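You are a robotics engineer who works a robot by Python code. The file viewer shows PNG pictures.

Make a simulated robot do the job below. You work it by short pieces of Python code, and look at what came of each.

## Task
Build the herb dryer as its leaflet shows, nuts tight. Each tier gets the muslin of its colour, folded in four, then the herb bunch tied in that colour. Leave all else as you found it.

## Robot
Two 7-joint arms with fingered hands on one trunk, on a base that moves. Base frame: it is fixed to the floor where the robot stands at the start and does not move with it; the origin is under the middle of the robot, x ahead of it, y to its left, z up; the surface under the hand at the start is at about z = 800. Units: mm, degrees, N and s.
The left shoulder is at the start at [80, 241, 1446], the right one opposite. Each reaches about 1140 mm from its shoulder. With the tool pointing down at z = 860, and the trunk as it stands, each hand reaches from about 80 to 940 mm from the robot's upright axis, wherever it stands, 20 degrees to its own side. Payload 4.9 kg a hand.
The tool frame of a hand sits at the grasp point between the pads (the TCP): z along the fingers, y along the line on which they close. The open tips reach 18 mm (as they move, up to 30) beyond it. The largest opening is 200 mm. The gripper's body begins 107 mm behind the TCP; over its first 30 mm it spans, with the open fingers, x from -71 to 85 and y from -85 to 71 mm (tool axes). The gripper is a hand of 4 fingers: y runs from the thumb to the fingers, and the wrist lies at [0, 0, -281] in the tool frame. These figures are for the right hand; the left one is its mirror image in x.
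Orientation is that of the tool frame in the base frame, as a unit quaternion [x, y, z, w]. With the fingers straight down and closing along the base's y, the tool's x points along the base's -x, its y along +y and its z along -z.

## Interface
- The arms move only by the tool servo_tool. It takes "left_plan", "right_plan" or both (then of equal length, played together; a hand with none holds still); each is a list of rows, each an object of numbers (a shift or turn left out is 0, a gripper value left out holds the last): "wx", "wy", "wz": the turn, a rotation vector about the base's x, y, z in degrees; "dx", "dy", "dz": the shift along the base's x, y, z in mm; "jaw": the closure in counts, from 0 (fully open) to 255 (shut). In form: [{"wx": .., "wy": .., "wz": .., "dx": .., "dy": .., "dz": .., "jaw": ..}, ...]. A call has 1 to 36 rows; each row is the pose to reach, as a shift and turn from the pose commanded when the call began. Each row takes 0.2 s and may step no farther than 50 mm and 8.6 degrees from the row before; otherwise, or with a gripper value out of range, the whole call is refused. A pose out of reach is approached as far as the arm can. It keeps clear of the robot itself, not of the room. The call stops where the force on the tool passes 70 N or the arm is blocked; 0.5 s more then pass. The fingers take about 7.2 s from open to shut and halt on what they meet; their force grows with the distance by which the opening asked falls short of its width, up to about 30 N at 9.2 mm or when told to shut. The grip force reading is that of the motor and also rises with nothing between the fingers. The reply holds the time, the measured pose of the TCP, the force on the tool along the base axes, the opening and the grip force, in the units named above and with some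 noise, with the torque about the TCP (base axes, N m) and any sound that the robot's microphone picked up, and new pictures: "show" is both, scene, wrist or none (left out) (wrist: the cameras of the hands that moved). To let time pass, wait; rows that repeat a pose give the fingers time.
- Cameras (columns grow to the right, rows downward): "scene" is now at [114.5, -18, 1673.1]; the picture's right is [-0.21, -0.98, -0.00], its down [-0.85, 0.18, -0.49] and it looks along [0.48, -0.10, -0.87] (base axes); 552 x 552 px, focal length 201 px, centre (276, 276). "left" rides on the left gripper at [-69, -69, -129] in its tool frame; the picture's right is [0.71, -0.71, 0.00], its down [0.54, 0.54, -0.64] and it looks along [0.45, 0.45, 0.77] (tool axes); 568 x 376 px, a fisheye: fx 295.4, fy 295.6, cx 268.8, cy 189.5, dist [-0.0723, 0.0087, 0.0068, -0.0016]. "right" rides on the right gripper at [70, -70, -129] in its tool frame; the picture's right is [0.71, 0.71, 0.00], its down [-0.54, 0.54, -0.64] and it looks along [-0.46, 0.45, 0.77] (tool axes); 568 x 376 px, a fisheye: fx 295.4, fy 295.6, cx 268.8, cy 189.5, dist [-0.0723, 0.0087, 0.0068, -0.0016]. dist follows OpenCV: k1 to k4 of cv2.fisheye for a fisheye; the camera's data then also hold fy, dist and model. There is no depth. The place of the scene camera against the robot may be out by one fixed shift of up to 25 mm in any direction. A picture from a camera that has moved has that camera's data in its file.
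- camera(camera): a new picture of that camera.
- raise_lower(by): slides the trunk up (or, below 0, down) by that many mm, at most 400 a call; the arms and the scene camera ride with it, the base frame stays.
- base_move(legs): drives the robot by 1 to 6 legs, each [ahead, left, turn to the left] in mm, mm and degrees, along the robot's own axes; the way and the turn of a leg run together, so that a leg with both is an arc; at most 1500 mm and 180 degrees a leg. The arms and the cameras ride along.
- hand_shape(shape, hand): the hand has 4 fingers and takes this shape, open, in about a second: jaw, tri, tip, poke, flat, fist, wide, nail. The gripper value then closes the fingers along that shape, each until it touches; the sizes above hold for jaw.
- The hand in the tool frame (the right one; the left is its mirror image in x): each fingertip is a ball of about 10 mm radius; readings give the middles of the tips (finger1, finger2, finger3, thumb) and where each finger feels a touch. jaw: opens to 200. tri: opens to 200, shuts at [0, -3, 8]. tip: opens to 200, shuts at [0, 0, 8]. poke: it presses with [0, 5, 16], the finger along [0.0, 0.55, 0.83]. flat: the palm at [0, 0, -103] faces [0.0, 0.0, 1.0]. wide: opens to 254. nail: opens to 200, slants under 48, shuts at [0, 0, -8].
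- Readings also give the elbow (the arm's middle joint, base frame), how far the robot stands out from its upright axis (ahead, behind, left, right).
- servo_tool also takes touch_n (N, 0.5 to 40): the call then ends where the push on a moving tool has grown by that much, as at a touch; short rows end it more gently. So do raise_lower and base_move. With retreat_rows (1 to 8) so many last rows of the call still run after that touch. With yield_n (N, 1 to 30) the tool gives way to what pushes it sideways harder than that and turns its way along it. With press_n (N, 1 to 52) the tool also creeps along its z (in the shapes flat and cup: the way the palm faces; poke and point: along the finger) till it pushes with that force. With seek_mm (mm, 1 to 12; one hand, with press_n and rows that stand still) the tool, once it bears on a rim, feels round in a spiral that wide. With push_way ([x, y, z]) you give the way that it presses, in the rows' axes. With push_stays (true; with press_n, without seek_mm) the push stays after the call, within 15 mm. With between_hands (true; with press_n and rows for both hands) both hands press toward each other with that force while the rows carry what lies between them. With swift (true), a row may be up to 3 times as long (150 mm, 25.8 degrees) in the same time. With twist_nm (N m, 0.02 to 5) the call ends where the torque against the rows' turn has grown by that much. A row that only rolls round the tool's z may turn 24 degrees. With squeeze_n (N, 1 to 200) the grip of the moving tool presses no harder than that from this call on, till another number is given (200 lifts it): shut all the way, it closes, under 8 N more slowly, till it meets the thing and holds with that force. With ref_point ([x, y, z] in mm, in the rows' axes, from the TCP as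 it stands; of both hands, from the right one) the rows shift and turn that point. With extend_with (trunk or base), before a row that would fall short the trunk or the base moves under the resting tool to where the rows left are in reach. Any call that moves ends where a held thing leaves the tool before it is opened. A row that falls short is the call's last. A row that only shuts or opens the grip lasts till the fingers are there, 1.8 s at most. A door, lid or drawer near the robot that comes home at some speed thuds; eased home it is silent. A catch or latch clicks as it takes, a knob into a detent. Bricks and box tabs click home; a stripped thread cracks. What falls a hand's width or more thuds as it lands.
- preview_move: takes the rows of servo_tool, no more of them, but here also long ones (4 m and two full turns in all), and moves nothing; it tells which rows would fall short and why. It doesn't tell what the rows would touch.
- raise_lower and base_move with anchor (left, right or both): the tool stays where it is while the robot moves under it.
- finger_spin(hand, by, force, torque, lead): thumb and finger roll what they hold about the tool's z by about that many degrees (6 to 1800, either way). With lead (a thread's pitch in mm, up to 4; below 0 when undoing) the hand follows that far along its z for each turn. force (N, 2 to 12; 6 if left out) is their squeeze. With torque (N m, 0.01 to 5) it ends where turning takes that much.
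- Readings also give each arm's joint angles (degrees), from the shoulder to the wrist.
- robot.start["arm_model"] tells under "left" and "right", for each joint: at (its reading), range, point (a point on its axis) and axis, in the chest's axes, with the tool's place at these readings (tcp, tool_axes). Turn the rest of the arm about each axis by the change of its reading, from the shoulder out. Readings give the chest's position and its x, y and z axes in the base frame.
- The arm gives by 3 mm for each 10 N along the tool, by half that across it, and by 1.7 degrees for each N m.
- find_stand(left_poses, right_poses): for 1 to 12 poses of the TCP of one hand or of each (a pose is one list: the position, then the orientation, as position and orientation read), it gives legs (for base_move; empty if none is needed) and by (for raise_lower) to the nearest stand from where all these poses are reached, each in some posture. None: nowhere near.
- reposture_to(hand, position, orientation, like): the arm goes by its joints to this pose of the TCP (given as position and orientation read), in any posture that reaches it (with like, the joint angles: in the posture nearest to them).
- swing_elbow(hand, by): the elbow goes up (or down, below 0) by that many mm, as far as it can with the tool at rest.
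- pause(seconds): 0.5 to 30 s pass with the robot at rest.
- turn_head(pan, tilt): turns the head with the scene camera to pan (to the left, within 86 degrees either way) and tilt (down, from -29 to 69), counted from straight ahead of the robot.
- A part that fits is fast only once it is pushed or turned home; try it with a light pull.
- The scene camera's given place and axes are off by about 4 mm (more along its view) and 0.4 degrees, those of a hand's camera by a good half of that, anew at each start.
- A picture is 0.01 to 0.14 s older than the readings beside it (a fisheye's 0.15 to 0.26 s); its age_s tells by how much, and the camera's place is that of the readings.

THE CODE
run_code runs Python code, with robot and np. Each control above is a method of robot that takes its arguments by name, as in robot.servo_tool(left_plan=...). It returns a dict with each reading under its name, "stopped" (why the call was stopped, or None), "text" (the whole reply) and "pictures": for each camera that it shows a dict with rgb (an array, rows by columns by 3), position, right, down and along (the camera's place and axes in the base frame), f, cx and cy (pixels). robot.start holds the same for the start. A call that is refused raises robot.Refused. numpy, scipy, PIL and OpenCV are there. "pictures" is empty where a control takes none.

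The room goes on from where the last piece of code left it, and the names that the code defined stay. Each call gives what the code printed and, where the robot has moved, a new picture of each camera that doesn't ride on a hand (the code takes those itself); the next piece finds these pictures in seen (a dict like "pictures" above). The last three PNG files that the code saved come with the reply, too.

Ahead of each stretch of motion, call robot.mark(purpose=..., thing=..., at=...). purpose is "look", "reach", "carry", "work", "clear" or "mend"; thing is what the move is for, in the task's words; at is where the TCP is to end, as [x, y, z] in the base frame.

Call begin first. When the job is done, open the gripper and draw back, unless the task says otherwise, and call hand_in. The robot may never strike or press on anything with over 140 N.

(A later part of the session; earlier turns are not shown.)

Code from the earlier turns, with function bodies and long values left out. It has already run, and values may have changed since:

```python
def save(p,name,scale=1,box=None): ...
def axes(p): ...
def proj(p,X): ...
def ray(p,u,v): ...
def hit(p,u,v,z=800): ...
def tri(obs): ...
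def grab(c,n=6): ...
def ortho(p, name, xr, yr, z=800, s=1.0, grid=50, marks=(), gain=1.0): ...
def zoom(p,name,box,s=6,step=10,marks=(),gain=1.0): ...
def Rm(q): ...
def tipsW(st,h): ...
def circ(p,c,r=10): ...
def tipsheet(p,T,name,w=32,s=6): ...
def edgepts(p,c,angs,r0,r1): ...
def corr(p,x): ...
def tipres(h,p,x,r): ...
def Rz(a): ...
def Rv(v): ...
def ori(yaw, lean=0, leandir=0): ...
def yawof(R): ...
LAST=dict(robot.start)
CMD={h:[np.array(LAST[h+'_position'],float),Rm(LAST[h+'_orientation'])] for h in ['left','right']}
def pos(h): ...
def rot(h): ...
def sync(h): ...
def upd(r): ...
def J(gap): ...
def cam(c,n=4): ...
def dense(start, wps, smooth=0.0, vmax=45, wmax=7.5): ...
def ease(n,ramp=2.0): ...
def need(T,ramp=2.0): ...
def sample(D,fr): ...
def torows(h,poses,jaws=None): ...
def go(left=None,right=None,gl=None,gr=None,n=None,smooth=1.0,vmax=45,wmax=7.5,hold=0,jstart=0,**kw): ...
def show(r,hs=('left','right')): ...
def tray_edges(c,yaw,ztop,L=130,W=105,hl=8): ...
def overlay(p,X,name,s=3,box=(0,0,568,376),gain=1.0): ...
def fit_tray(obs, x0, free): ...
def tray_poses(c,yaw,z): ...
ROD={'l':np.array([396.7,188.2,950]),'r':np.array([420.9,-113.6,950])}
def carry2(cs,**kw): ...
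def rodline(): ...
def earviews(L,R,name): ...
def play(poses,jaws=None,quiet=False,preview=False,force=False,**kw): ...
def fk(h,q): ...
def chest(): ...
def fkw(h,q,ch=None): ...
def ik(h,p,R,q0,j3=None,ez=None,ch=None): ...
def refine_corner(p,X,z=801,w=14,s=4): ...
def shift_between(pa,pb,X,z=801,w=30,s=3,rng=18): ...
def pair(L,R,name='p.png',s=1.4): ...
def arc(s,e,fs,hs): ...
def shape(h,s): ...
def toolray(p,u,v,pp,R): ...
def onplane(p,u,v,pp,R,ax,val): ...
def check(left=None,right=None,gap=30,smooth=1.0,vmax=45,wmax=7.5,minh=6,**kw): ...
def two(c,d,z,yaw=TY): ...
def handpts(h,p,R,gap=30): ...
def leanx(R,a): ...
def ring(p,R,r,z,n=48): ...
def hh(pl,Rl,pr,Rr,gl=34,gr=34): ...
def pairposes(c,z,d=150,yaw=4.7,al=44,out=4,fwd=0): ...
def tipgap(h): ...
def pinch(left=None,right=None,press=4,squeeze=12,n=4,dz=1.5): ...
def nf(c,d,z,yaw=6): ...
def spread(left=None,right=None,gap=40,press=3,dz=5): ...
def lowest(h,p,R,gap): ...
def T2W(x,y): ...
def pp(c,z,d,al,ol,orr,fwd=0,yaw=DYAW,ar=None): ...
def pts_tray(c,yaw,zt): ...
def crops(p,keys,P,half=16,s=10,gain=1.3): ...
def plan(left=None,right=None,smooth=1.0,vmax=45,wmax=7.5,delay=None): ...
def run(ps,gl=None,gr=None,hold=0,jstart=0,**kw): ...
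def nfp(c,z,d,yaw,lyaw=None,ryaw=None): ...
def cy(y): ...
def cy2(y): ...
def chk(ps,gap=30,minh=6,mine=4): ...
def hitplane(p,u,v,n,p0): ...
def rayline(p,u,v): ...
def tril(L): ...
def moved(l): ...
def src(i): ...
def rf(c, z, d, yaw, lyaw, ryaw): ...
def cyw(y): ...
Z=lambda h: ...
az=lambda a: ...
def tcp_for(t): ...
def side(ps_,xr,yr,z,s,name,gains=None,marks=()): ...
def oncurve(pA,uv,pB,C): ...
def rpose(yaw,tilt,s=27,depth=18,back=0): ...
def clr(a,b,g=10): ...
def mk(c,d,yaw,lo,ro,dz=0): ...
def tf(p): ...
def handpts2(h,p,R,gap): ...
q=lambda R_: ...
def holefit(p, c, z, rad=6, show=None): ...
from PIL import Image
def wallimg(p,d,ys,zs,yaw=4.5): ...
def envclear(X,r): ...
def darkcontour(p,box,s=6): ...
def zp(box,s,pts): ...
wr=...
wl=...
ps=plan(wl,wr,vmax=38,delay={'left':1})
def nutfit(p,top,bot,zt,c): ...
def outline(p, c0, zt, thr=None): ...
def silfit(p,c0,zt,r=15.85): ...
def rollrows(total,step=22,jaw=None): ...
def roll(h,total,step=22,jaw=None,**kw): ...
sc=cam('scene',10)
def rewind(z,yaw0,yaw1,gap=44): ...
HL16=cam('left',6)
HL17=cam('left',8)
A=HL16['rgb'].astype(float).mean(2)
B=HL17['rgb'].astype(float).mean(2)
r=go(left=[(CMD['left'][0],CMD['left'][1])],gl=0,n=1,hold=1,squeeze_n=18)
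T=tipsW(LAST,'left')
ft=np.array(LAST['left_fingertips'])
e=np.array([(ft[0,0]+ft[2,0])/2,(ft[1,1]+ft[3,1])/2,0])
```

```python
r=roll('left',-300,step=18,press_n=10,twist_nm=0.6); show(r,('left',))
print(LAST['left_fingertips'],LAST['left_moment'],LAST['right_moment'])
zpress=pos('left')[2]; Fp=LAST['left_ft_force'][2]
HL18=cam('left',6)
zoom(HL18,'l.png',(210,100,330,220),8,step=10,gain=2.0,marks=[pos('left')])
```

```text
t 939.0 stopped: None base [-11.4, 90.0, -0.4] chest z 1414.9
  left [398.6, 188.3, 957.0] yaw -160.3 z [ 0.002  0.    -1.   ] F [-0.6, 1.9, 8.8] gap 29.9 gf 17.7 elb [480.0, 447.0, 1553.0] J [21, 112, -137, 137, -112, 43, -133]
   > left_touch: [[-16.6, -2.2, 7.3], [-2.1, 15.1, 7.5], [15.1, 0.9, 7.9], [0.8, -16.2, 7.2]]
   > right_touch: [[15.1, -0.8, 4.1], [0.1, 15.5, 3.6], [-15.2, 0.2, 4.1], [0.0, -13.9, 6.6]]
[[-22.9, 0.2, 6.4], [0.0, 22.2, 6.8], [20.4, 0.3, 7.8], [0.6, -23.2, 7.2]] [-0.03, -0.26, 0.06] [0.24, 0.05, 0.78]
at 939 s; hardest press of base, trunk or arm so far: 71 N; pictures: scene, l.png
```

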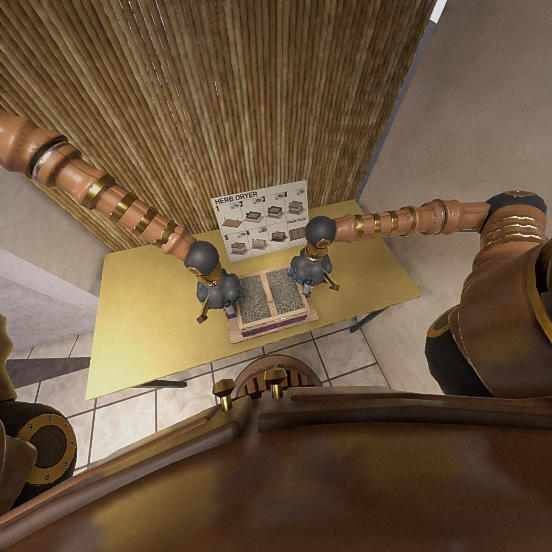

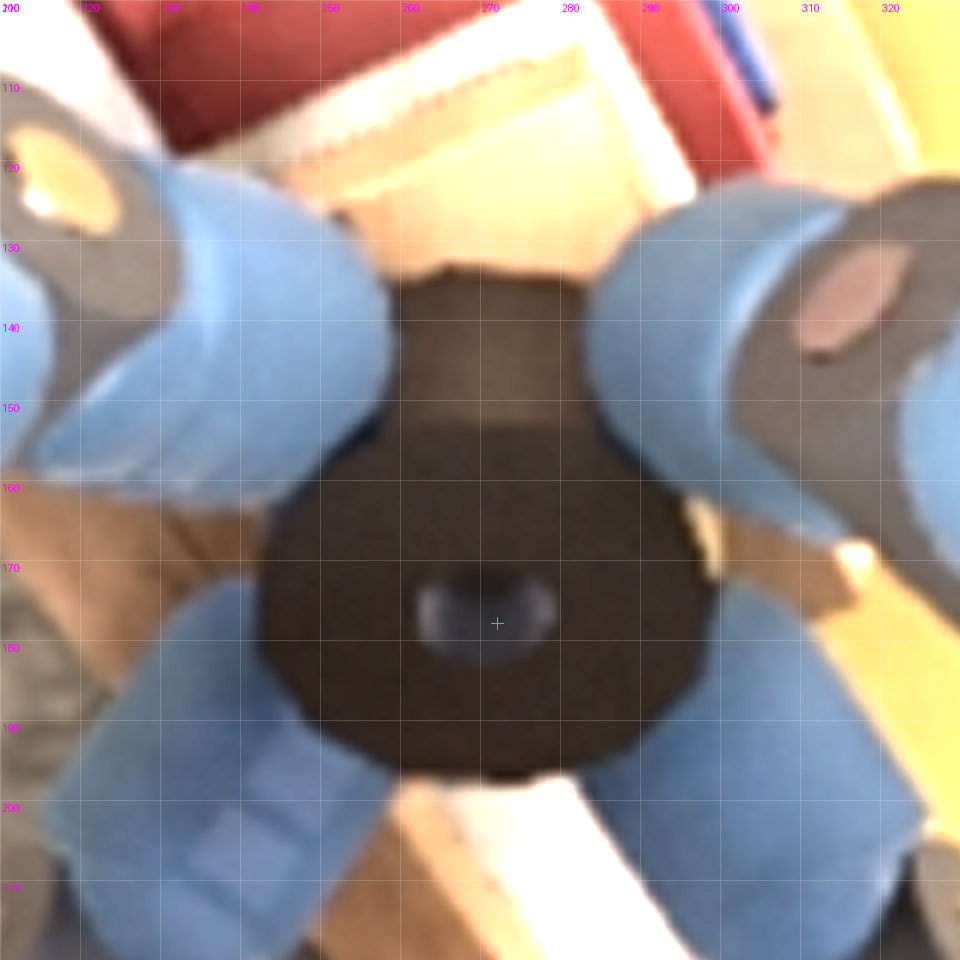

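```python
def release_up(dz,gap=50):
    r=upd(robot.servo_tool(left_plan=[{'dz':dz*0.6,'jaw':J(gap)},{'dz':dz,'jaw':J(gap)},{'dz':dz,'jaw':J(gap)}]))
    sync('left'); print('released',pos('left'),LAST['left_ft_force'],LAST['left_fingertips'],LAST.get('left_touch') if 'left_touch' in r else 'no touch')
    return r
r=release_up(5.0)
assert 'left_touch' not in r
r=roll('left',300,jaw=50); show(r,('left',)); print(LAST['left_fingertips'])
HL19=cam('left',8)
zoom(HL19,'l.png',(210,100,330,220),8,step=10,gain=2.0,marks=[pos('left')])
```

```text
released [397.9 188.6 959.2] [-2.9, 1.0, -1.7] [[-34.0, -0.7, 7.9], [-1.3, 33.5, 8.2], [34.0, -1.3, 7.6], [0.2, -32.3, 8.3]] no touch
t 943.7 stopped: None base [-11.4, 90.0, -0.4] chest z 1413.9
  left [398.5, 188.4, 959.3] yaw 140.1 z [ 0.001  0.002 -1.   ] F [-1.1, 1.6, -0.2] gap 50.0 gf 0.0 elb [342.0, 595.0, 1178.0] J [51, 60, -106, 137, -122, 102, 138]
   > right_touch: [[15.2, -0.3, 4.0], [-0.3, 16.1, 3.9], [-14.6, 0.4, 4.2], [0.7, -14.3, 5.9]]
[[-34.0, -0.7, 7.9], [-1.2, 34.4, 8.0], [34.0, -1.3, 7.6], [0.2, -34.3, 7.9]]
at 944 s; hardest press of base, trunk or arm so far: 71 N; pictures: scene, l.png
```

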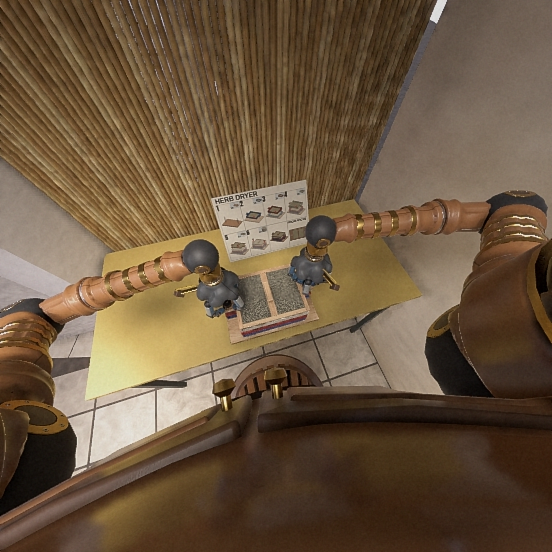

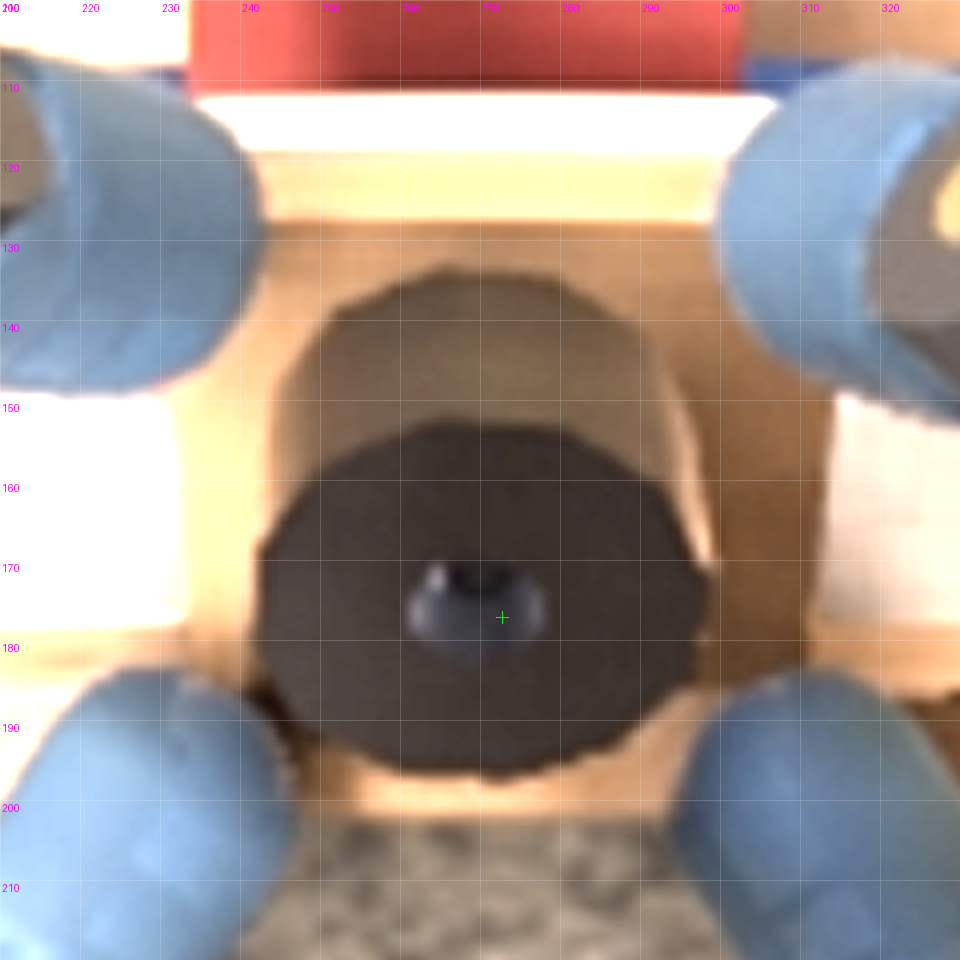

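```python
def stroke(dz=-1.0,dxy=(0,0),sq=24,tw=0.6):
    row={'dx':dxy[0],'dy':dxy[1],'dz':dz,'jaw':255}
    r=upd(robot.servo_tool(left_plan=[row,row],squeeze_n=sq)); sync('left')
    ft=np.array(LAST['left_fingertips']); e=np.array([(ft[0,0]+ft[2,0])/2,(ft[1,1]+ft[3,1])/2,0])
    print('grip',pos('left'),LAST['left_ft_force'],'gf',LAST['left_finger_force'],'ecc',np.round(e,1),'M',LAST['left_moment'],LAST['left_fingertips'])
    assert np.linalg.norm(e)<2.5
    r=roll('left',-300,step=18,twist_nm=tw); show(r,('left',)); print('M',LAST['left_moment'],'right M',LAST['right_moment'],LAST['right_ft_force'])
    return r
def back(gap=50,dz=0.0):
    r=upd(robot.servo_tool(left_plan=[{'dz':dz,'jaw':J(gap)}]*2)); sync('left')
    print('open',pos('left'),LAST['left_fingertips'],r.get('left_touch'))
    assert 'left_touch' not in r
    y=yawof(rot('left')); tot=140-y
    r=roll('left',tot,jaw=gap); print('back',pos('left'),round(yawof(rot('left')),1),r.get('left_touch'),r['stopped'])
r=stroke(dz=-1.0,dxy=(-0.3,0))
HL20=cam('left',8)
zoom(HL20,'l.png',(210,100,330,220),8,step=10,gain=2.0,marks=[pos('left')])
```

```text
grip [397.6 188.7 958.3] [-2.5, 1.5, 0.6] gf 0.0 ecc [0.2 1.3 0. ] M [-0.04, -0.38, 0.08] [[-24.7, -0.1, 8.8], [0.0, 26.4, 7.5], [25.1, 0.1, 7.8], [0.0, -23.7, 7.3]]
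t 948.7 stopped: None base [-11.4, 90.0, -0.3] chest z 1414.6
  left [397.8, 188.8, 956.6] yaw -160.0 z [-0.002  0.002 -1.   ] F [-2.7, 3.3, -0.8] gap 25.4 gf 23.9 elb [475.0, 496.0, 1506.0] J [27, 105, -130, 137, -111, 52, -138]
   > left_touch: [[-14.9, 0.8, 7.5], [0.9, 14.8, 7.1], [15.0, -0.3, 7.2], [-0.4, -14.6, 8.0]]
   > right_touch: [[15.4, -2.1, 3.8], [0.0, 15.8, 3.7], [-15.0, 0.0, 4.0], [-0.3, -14.5, 6.1]]
M [-0.23, -0.18, 0.17] right M [0.16, -0.01, 0.79] [-1.4, -2.9, -2.2]
at 949 s; hardest press of base, trunk or arm so far: 71 N; pictures: scene, l.png
```

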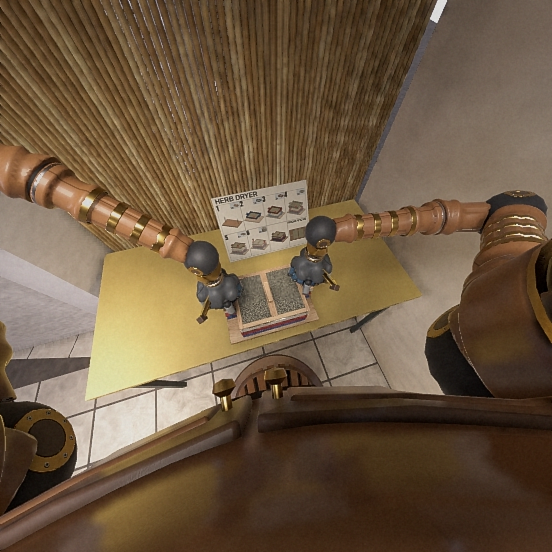

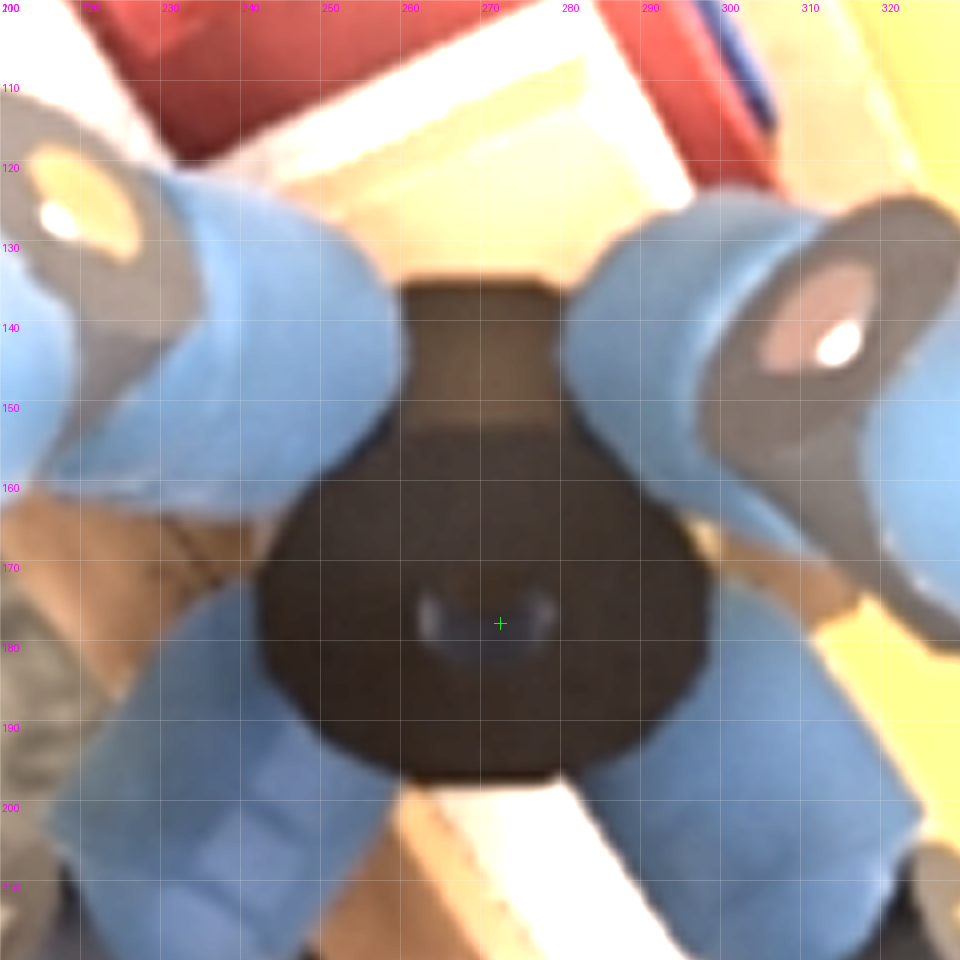

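```python
back()
r=stroke(dz=-1.2,sq=30)
HL21=cam('left',8)
zoom(HL21,'l.png',(110,20,360,270),4,step=0,gain=1.4)
```

```text
open [398.  188.1 958.1] [[-34.8, 0.7, 7.9], [0.1, 35.1, 8.6], [34.6, -0.5, 7.4], [0.1, -34.9, 7.4]] None
back [398.2 188.1 957.8] 140.1 None None
grip [397.9 188.7 956.6] [-4.8, 0.9, 2.0] gf 0.0 ecc [-1.2 -1.1  0. ] M [-0.19, -0.79, -0.01] [[-27.3, 0.0, 7.8], [0.5, 24.5, 7.9], [24.8, 0.0, 7.8], [-0.9, -26.7, 7.5]]
t 959.0 stopped: None base [-11.4, 90.0, -0.4] chest z 1415.0
  left [398.8, 188.7, 955.0] yaw -160.2 z [ 0.002  0.002 -1.   ] F [0.4, 3.4, -0.9] gap 27.6 gf 30.4 elb [475.0, 504.0, 1494.0] J [28, 104, -130, 137, -112, 54, -139]
   > left_touch: [[-16.0, -1.3, 6.9], [-2.5, 15.0, 7.9], [13.9, 0.4, 7.4], [1.1, -14.3, 7.0]]
   > right_touch: [[15.0, -1.4, 3.2], [-0.4, 15.3, 4.5], [-14.7, -0.4, 4.2], [0.7, -14.0, 5.5]]
M [-0.25, -0.38, 0.25] right M [0.07, -0.08, 0.68] [-1.7, -1.9, -2.3]
at 959 s; hardest press of base, trunk or arm so far: 71 N; pictures: scene, l.png
```

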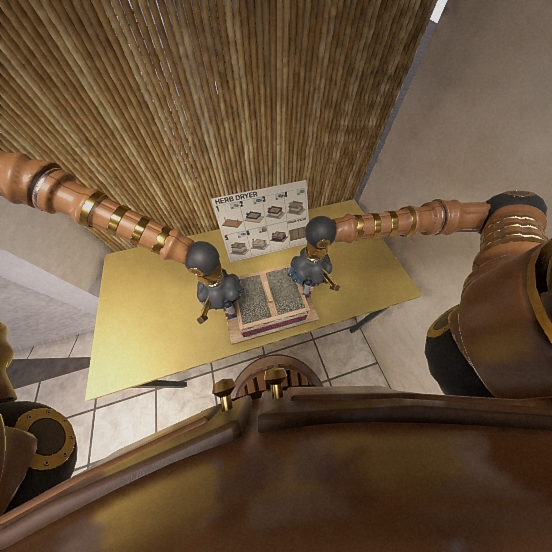

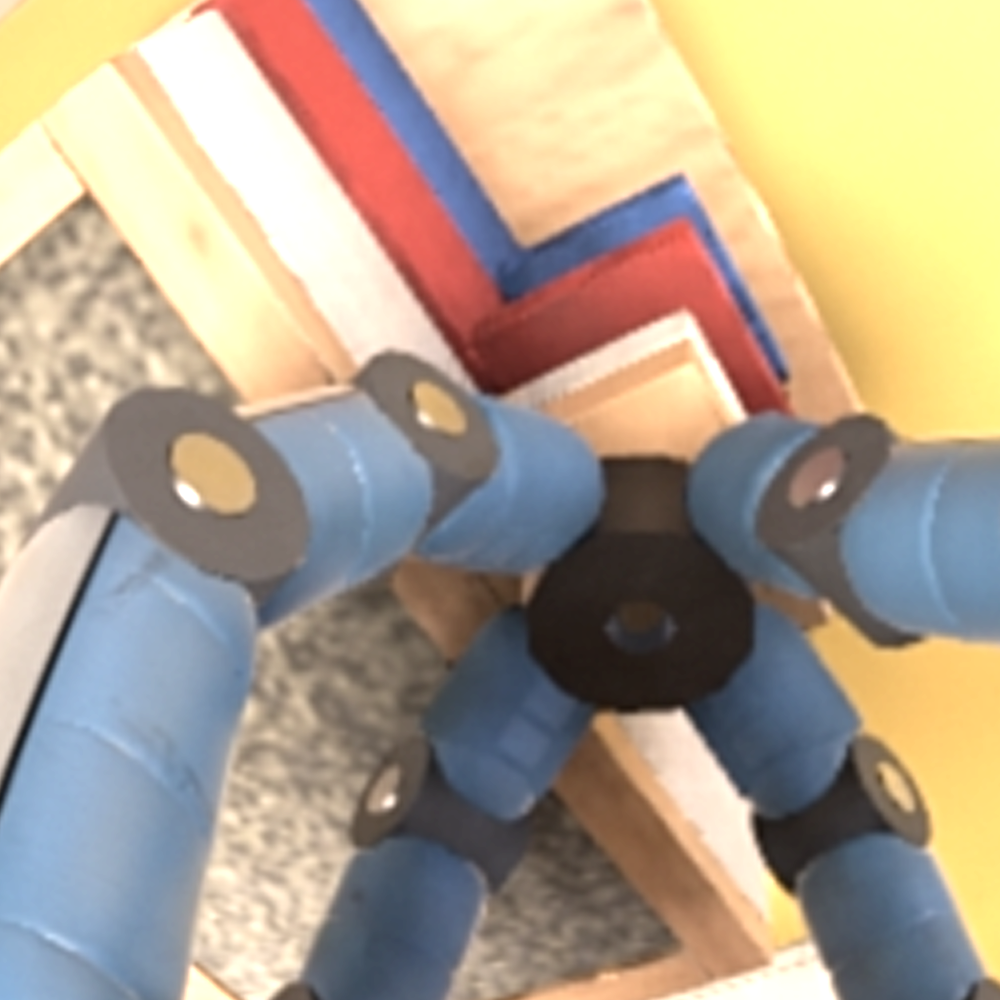

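```python
back()
r=upd(robot.servo_tool(left_plan=[{'jaw':255}]*2,squeeze_n=30)); sync('left')
print('grip',pos('left'),LAST['left_ft_force'],'gf',LAST['left_finger_force'],'M',LAST['left_moment'],LAST['left_fingertips'])
r=roll('left',-300,step=9,twist_nm=0.6); show(r); print('M',LAST['left_moment'],'right M',LAST['right_moment'],LAST['left_fingertips'])
HL22=cam('left',8); HR14=cam('right',8)
zoom(HL22,'l.png',(210,100,330,220),7,step=10,gain=2.0)
zoom(HR14,'r.png',(205,100,325,220),7,step=10,gain=1.8)
```

```text
open [397.8 188.4 956.5] [[-33.5, -0.2, 7.4], [0.7, 35.0, 8.1], [35.3, -0.8, 7.8], [0.4, -34.1, 6.9]] None
back [397.2 188.5 956.6] 139.8 None None
grip [398.  188.1 956. ] [-1.6, 3.2, -2.5] gf 29.7 M [-0.28, -0.22, -0.1] [[-23.3, -0.3, 8.4], [0.2, 22.4, 7.4], [21.4, -0.6, 7.7], [0.4, -21.8, 7.1]]
t 969.2 stopped: stopped in row 9 (left hand): the torque grew by the amount asked; the commanded pose is now the measured one base [-11.4, 90.0, -0.4] chest z 1414.2
  left [398.3, 189.3, 955.0] yaw 82.3 z [ 0.  0. -1.] F [-3.2, 1.7, 1.3] gap 28.5 gf 30.4 elb [395.0, 603.0, 1274.0] J [46, 74, -112, 137, -117, 88, 88]
  right [416.5, -114.9, 954.8] yaw -23.7 z [ 0.001 -0.006 -1.   ] F [0.1, 0.0, -2.3] gap 35.1 gf 29.9 elb [315.0, -511.0, 1303.0] J [59, 78, -114, 137, 64, -84, 15]
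   > left_touch: [[-13.0, 6.3, 5.9], [7.4, 14.2, 6.1], [13.8, -4.7, 6.8], [1.0, -14.9, 6.3]]
   > right_touch: [[14.8, -1.0, 4.0], [-0.6, 14.9, 4.6], [-14.6, -0.7, 4.1], [-0.2, -14.3, 6.9]]
   > stopped in row 9 (left hand): the torque grew by the amount asked; the commanded pose is now the measured one
M [-0.08, -0.34, 0.57] right M [-0.09, 0.02, 0.57] [[-18.7, 7.7, 5.3], [9.6, 20.2, 4.9], [19.6, -7.3, 7.2], [-0.1, -21.2, 5.5]]
at 969 s; hardest press of base, trunk or arm so far: 71 N; pictures: scene, l.png, r.png
```

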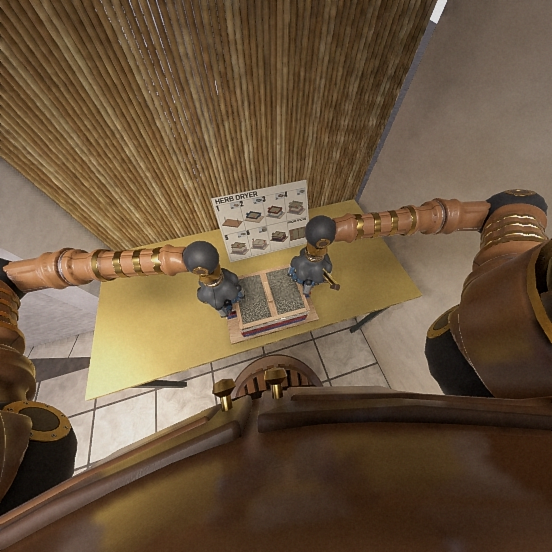

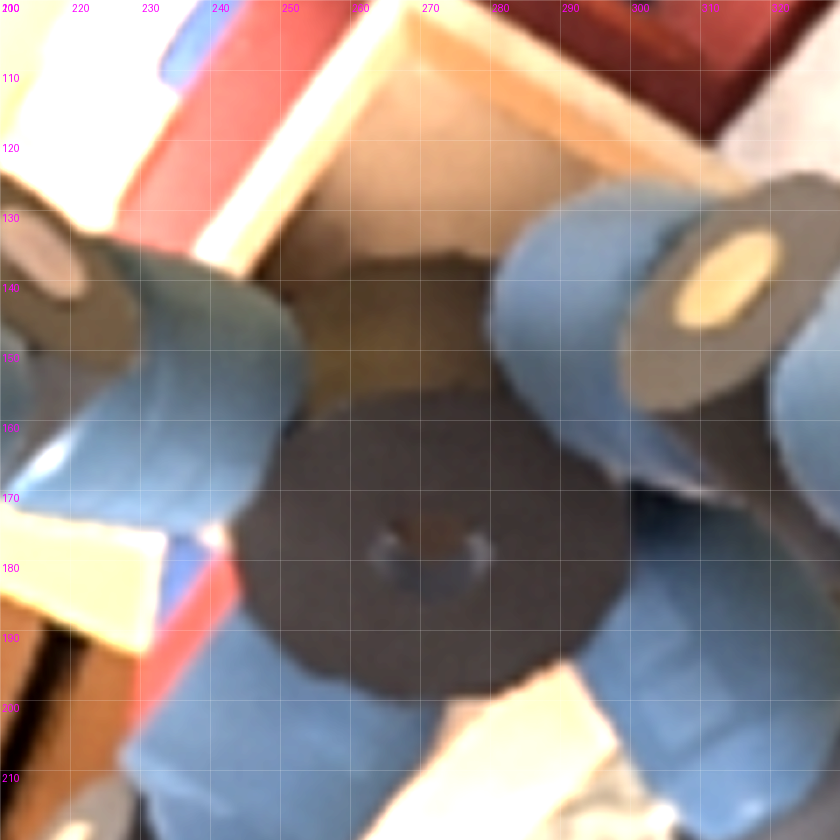

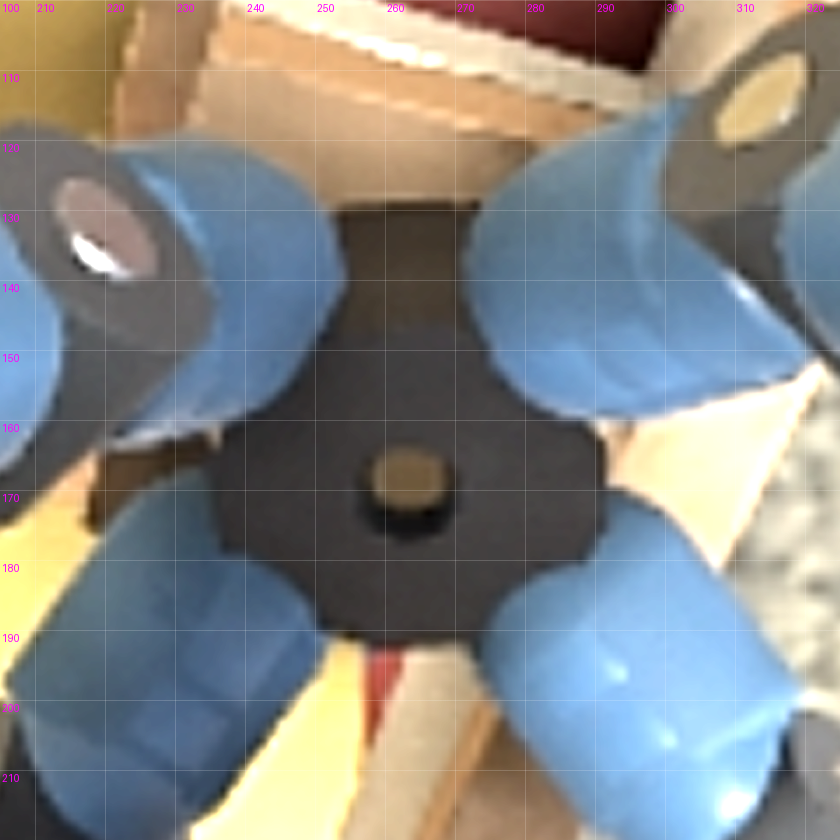

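```python
robot.mark(purpose='work',thing='right nut',at=[416.5,-115,955])
rw=[{'wz':-3.0*(i+1)} for i in range(20)]
r=upd(robot.servo_tool(right_plan=rw,twist_nm=0.3)); show(r); sync('right')
print(LAST['right_fingertips'],'M right',LAST['right_moment'],'M left',LAST['left_moment'],LAST['left_fingertips'])
HR15=cam('right',8)
zoom(HR15,'r.png',(205,100,325,220),7,step=10,gain=1.8)
```

```text
t 970.1 stopped: stopped in row 3 (right hand): the torque grew by the amount asked; the commanded pose is now the measured one base [-11.5, 90.0, -0.4] chest z 1414.1
  left [398.2, 188.8, 955.0] yaw 83.8 z [-0.003  0.    -1.   ] F [-4.1, 0.4, 0.6] gap 28.6 gf 30.2 elb [394.0, 603.0, 1272.0] J [46, 73, -112, 137, -117, 88, 89]
  right [416.6, -115.0, 954.8] yaw -25.0 z [-0.002 -0.008 -1.   ] F [-0.6, 0.5, -1.8] gap 34.9 gf 29.9 elb [314.0, -511.0, 1300.0] J [59, 77, -114, 137, 64, -84, 16]
   > left_touch: [[-14.2, 6.6, 7.1], [5.2, 15.5, 6.6], [13.5, -4.0, 6.7], [1.2, -15.1, 6.6]]
   > right_touch: [[15.6, -1.4, 4.3], [-0.2, 15.3, 3.7], [-14.9, -0.6, 4.3], [0.9, -13.3, 6.1]]
   > stopped in row 3 (right hand): the torque grew by the amount asked; the commanded pose is now the measured one
[[21.0, -1.9, 4.0], [-0.3, 21.7, 4.1], [-21.2, -0.3, 4.1], [0.6, -20.4, 5.5]] M right [0.03, 0.03, 0.76] M left [-0.02, -0.45, 0.78] [[-20.6, 7.6, 7.3], [6.8, 21.5, 6.7], [20.0, -6.7, 7.3], [-0.1, -21.2, 5.5]]
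at 970 s; hardest press of base, trunk or arm so far: 71 N; pictures: scene, r.png
```

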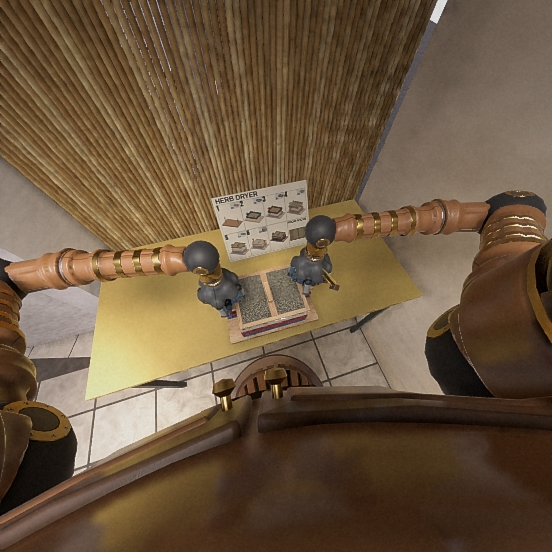

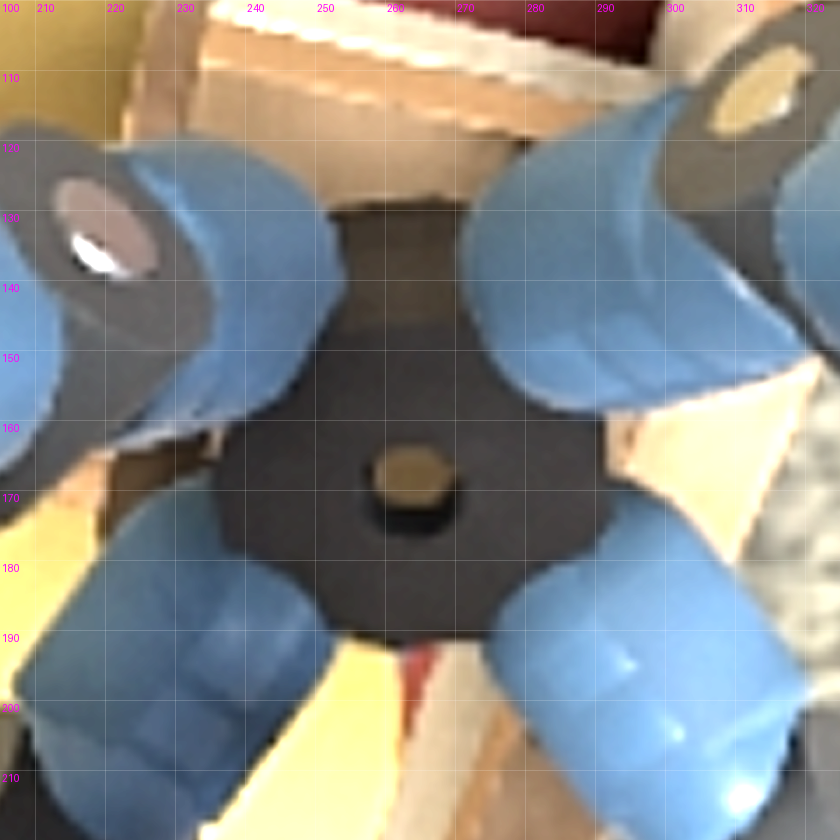

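```python
robot.mark(purpose='clear',thing='nuts',at=[400,-200,1030])
r=upd(robot.servo_tool(left_plan=[{'jaw':J(60)}]*2,right_plan=[{'jaw':J(60)}]*2)); sync('left'); sync('right')
print(r.get('left_touch'),r.get('right_touch'),LAST['left_fingertips'],LAST['right_fingertips'])
assert 'left_touch' not in r and 'right_touch' not in r
pl0=pos('left'); pr0=pos('right')
wl=[(pl0+[0,0,45],rot('left')),(np.array([430,290,1035.]),ori(84))]
wr=[(pr0+[0,0,45],rot('right')),(np.array([385,-215,1035.]),ori(-15))]
ps=plan(wl,wr,vmax=30); ROD['l']=np.array([398,188.5,955]); ROD['r']=np.array([416.5,-114.7,955])
chk(ps,60,mine=-5)
r=run(ps,gl=90,gr=90)
FL=cam('left',8); FR=cam('right',8); sc=cam('scene',10)
Image.fromarray(FL['rgb']).resize((1420,940),Image.LANCZOS).save('l.png')
Image.fromarray(FR['rgb']).resize((1420,940),Image.LANCZOS).save('r.png')
zoom(sc,'s.png',(205,250,335,355),8,step=0,gain=1.1)
```

```text
[None, None, [37.3, -0.6, 18.8], None] [[38.2, 4.6, 20.0], None, None, None] [[-39.9, 0.7, 7.6], [-0.2, 39.2, 8.2], [38.6, -0.1, 7.5], [0.3, -38.7, 8.1]] [[38.9, -0.3, 8.1], [0.3, 38.2, 7.9], [-40.0, 0.9, 8.0], [0.8, -39.3, 8.0]]
Traceback (most recent call last):
  File "code300", line 4, in <module>
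    assert 'left_touch' not in r and 'right_touch' not in r
           ^^^^^^^^^^^^^^^^^^^^^^^^^^^^^^^^^^^^^^^^^^^^^^^^
AssertionError
at 973 s; hardest press of base, trunk or arm so far: 71 N; pictures: scene
```

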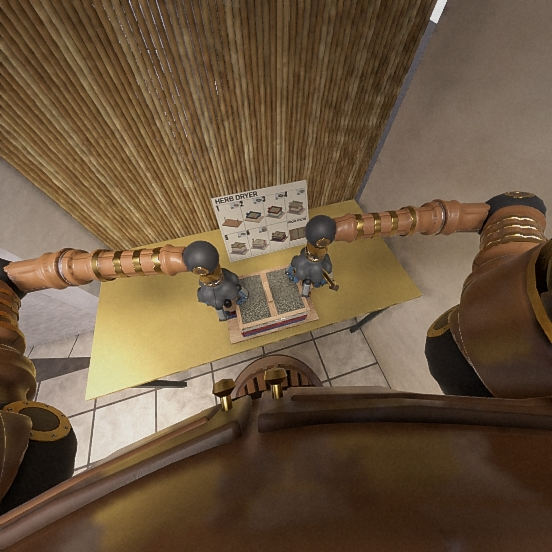

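```python
pl0=pos('left'); pr0=pos('right'); print(pl0,pr0)
wl=[(pl0+[0,0,45],rot('left')),(np.array([430,290,1035.]),ori(84))]
wr=[(pr0+[0,0,45],rot('right')),(np.array([385,-215,1035.]),ori(-15))]
ps=plan(wl,wr,vmax=30); ROD['l']=np.array([398,188.5,955]); ROD['r']=np.array([416.5,-114.7,955])
chk(ps,60,mine=-5)
r=run(ps,gl=90,gr=90)
FL=cam('left',8); FR=cam('right',8); sc=cam('scene',10)
Image.fromarray(FL['rgb']).resize((1420,940),Image.LANCZOS).save('l.png')
Image.fromarray(FR['rgb']).resize((1420,940),Image.LANCZOS).save('r.png')
zoom(sc,'s.png',(205,250,335,355),8,step=0,gain=1.1)
```

```text
[398.4 188.4 954.7] [ 416.8 -115.4  955.2]
7 rows, clearance {'hands': (160, 0.0), 'Lrodl': (25, 1.3), 'Ltier': (1, 0.0), 'Rrodr': (24, 0.3), 'Rtier': (1, 0.0)}
t 974.5 stopped: None base [-11.5, 90.0, -0.4] chest z 1413.8
  left [430.2, 290.3, 1033.9] yaw 84.1 z [ 0.     0.003 -1.   ] F [-0.9, 1.9, -0.2] gap 90.6 gf 0.1 elb [324.0, 691.0, 1348.0] J [61, 83, -104, 140, -105, 87, 75]
  right [385.1, -214.1, 1034.8] yaw -14.9 z [ 0.003  0.004 -1.   ] F [-0.7, 0.8, -1.0] gap 88.5 gf 0.2 elb [201.0, -582.0, 1388.0] J [77, 88, -108, 146, 74, -81, -5]
at 974 s; hardest press of base, trunk or arm so far: 71 N; pictures: scene, l.png, r.png, s.png
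```

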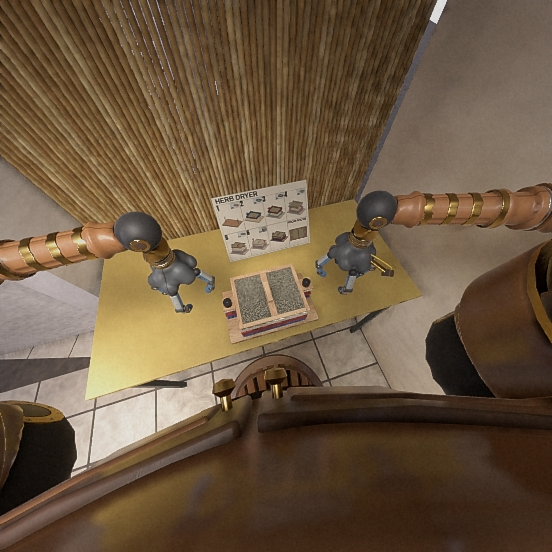

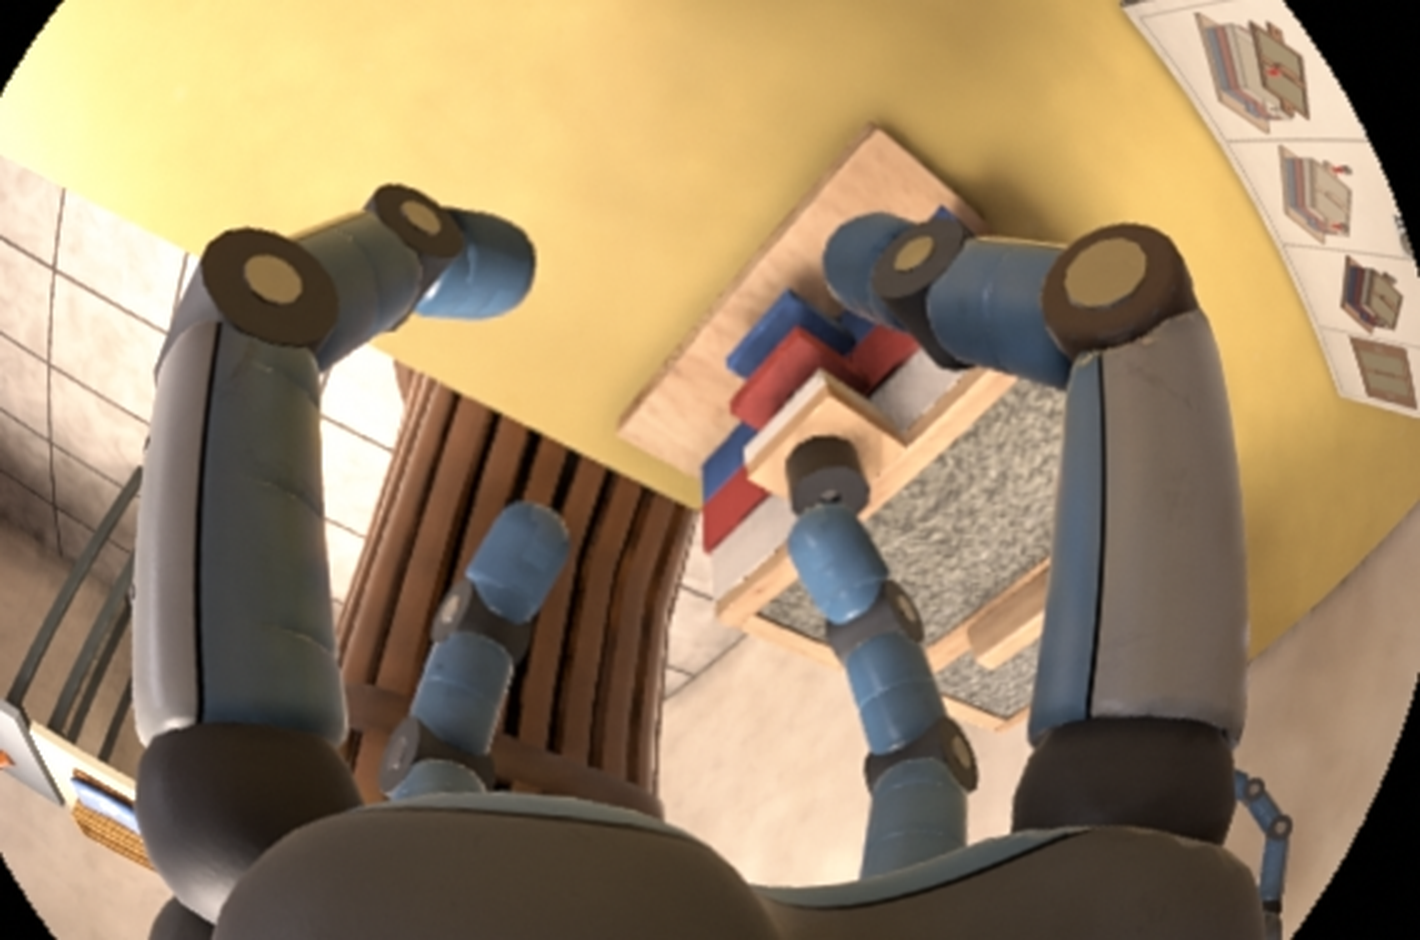

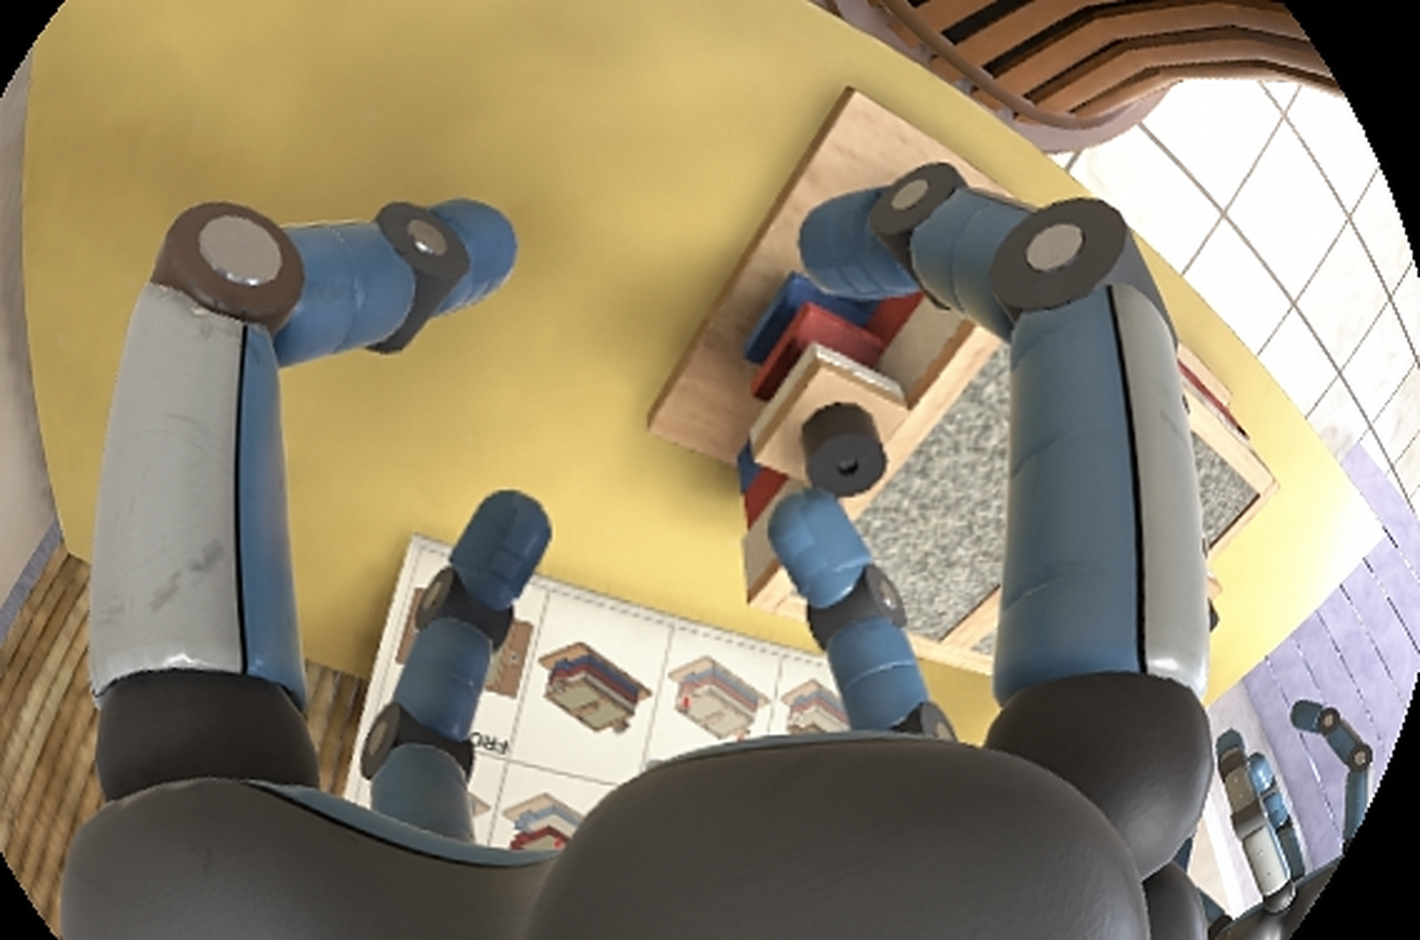

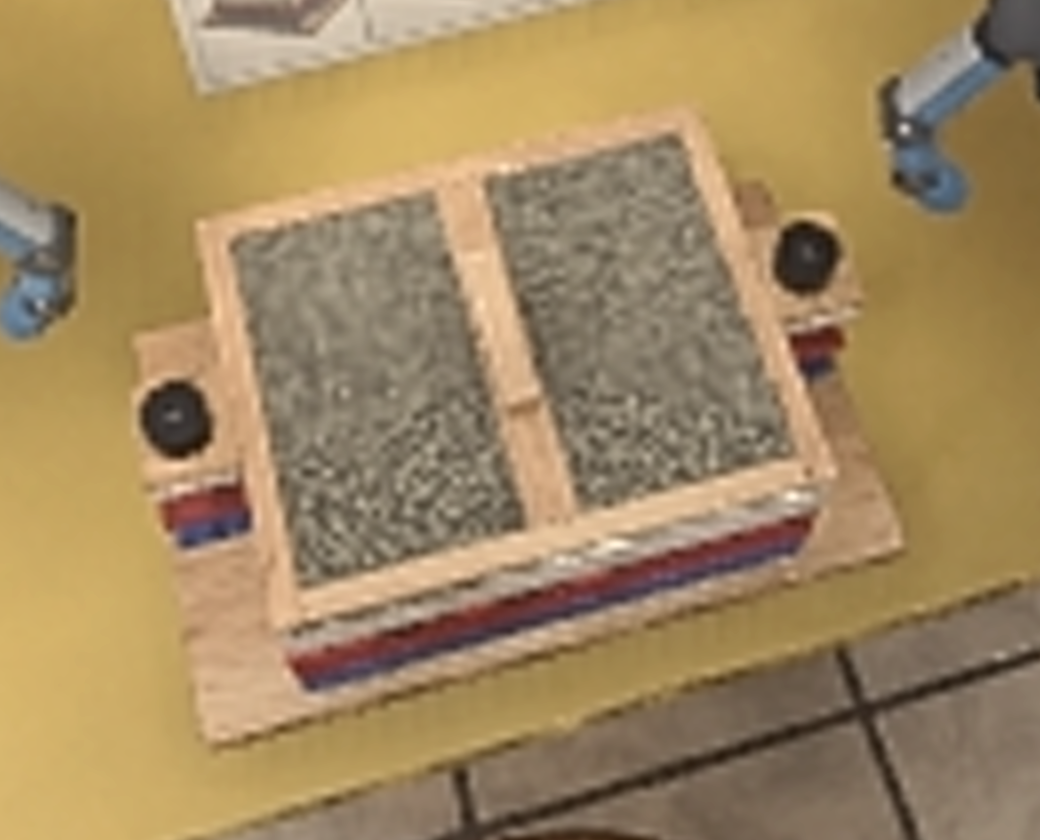

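```python
zoom(FL,'l.png',(270,105,400,255),7,step=0,gain=1.1)
zoom(FR,'r.png',(280,105,400,250),7,step=0,gain=1.1)
print('L nut',tri([(FL,331,198.6),(sc,226.8,302.2)]),'R nut',tri([(FR,338.8,186),(sc,305.9,281.6)]))
zoom(sc,'s.png',(195,165,330,275),8,step=0,gain=1.15)
print(LAST['text'].split('hardest')[1])
```

```text
L nut (array([396.89047743, 188.32565616, 950.41887956]), array([0., 0.])) R nut (array([ 416.156448  , -114.40848918,  954.1066062 ]), array([1., 1.]))
 press of base, trunk or arm so far: 71 N
stops so far: 1
at 974 s; hardest press of base, trunk or arm so far: 71 N; pictures: l.png, r.png, s.png
```

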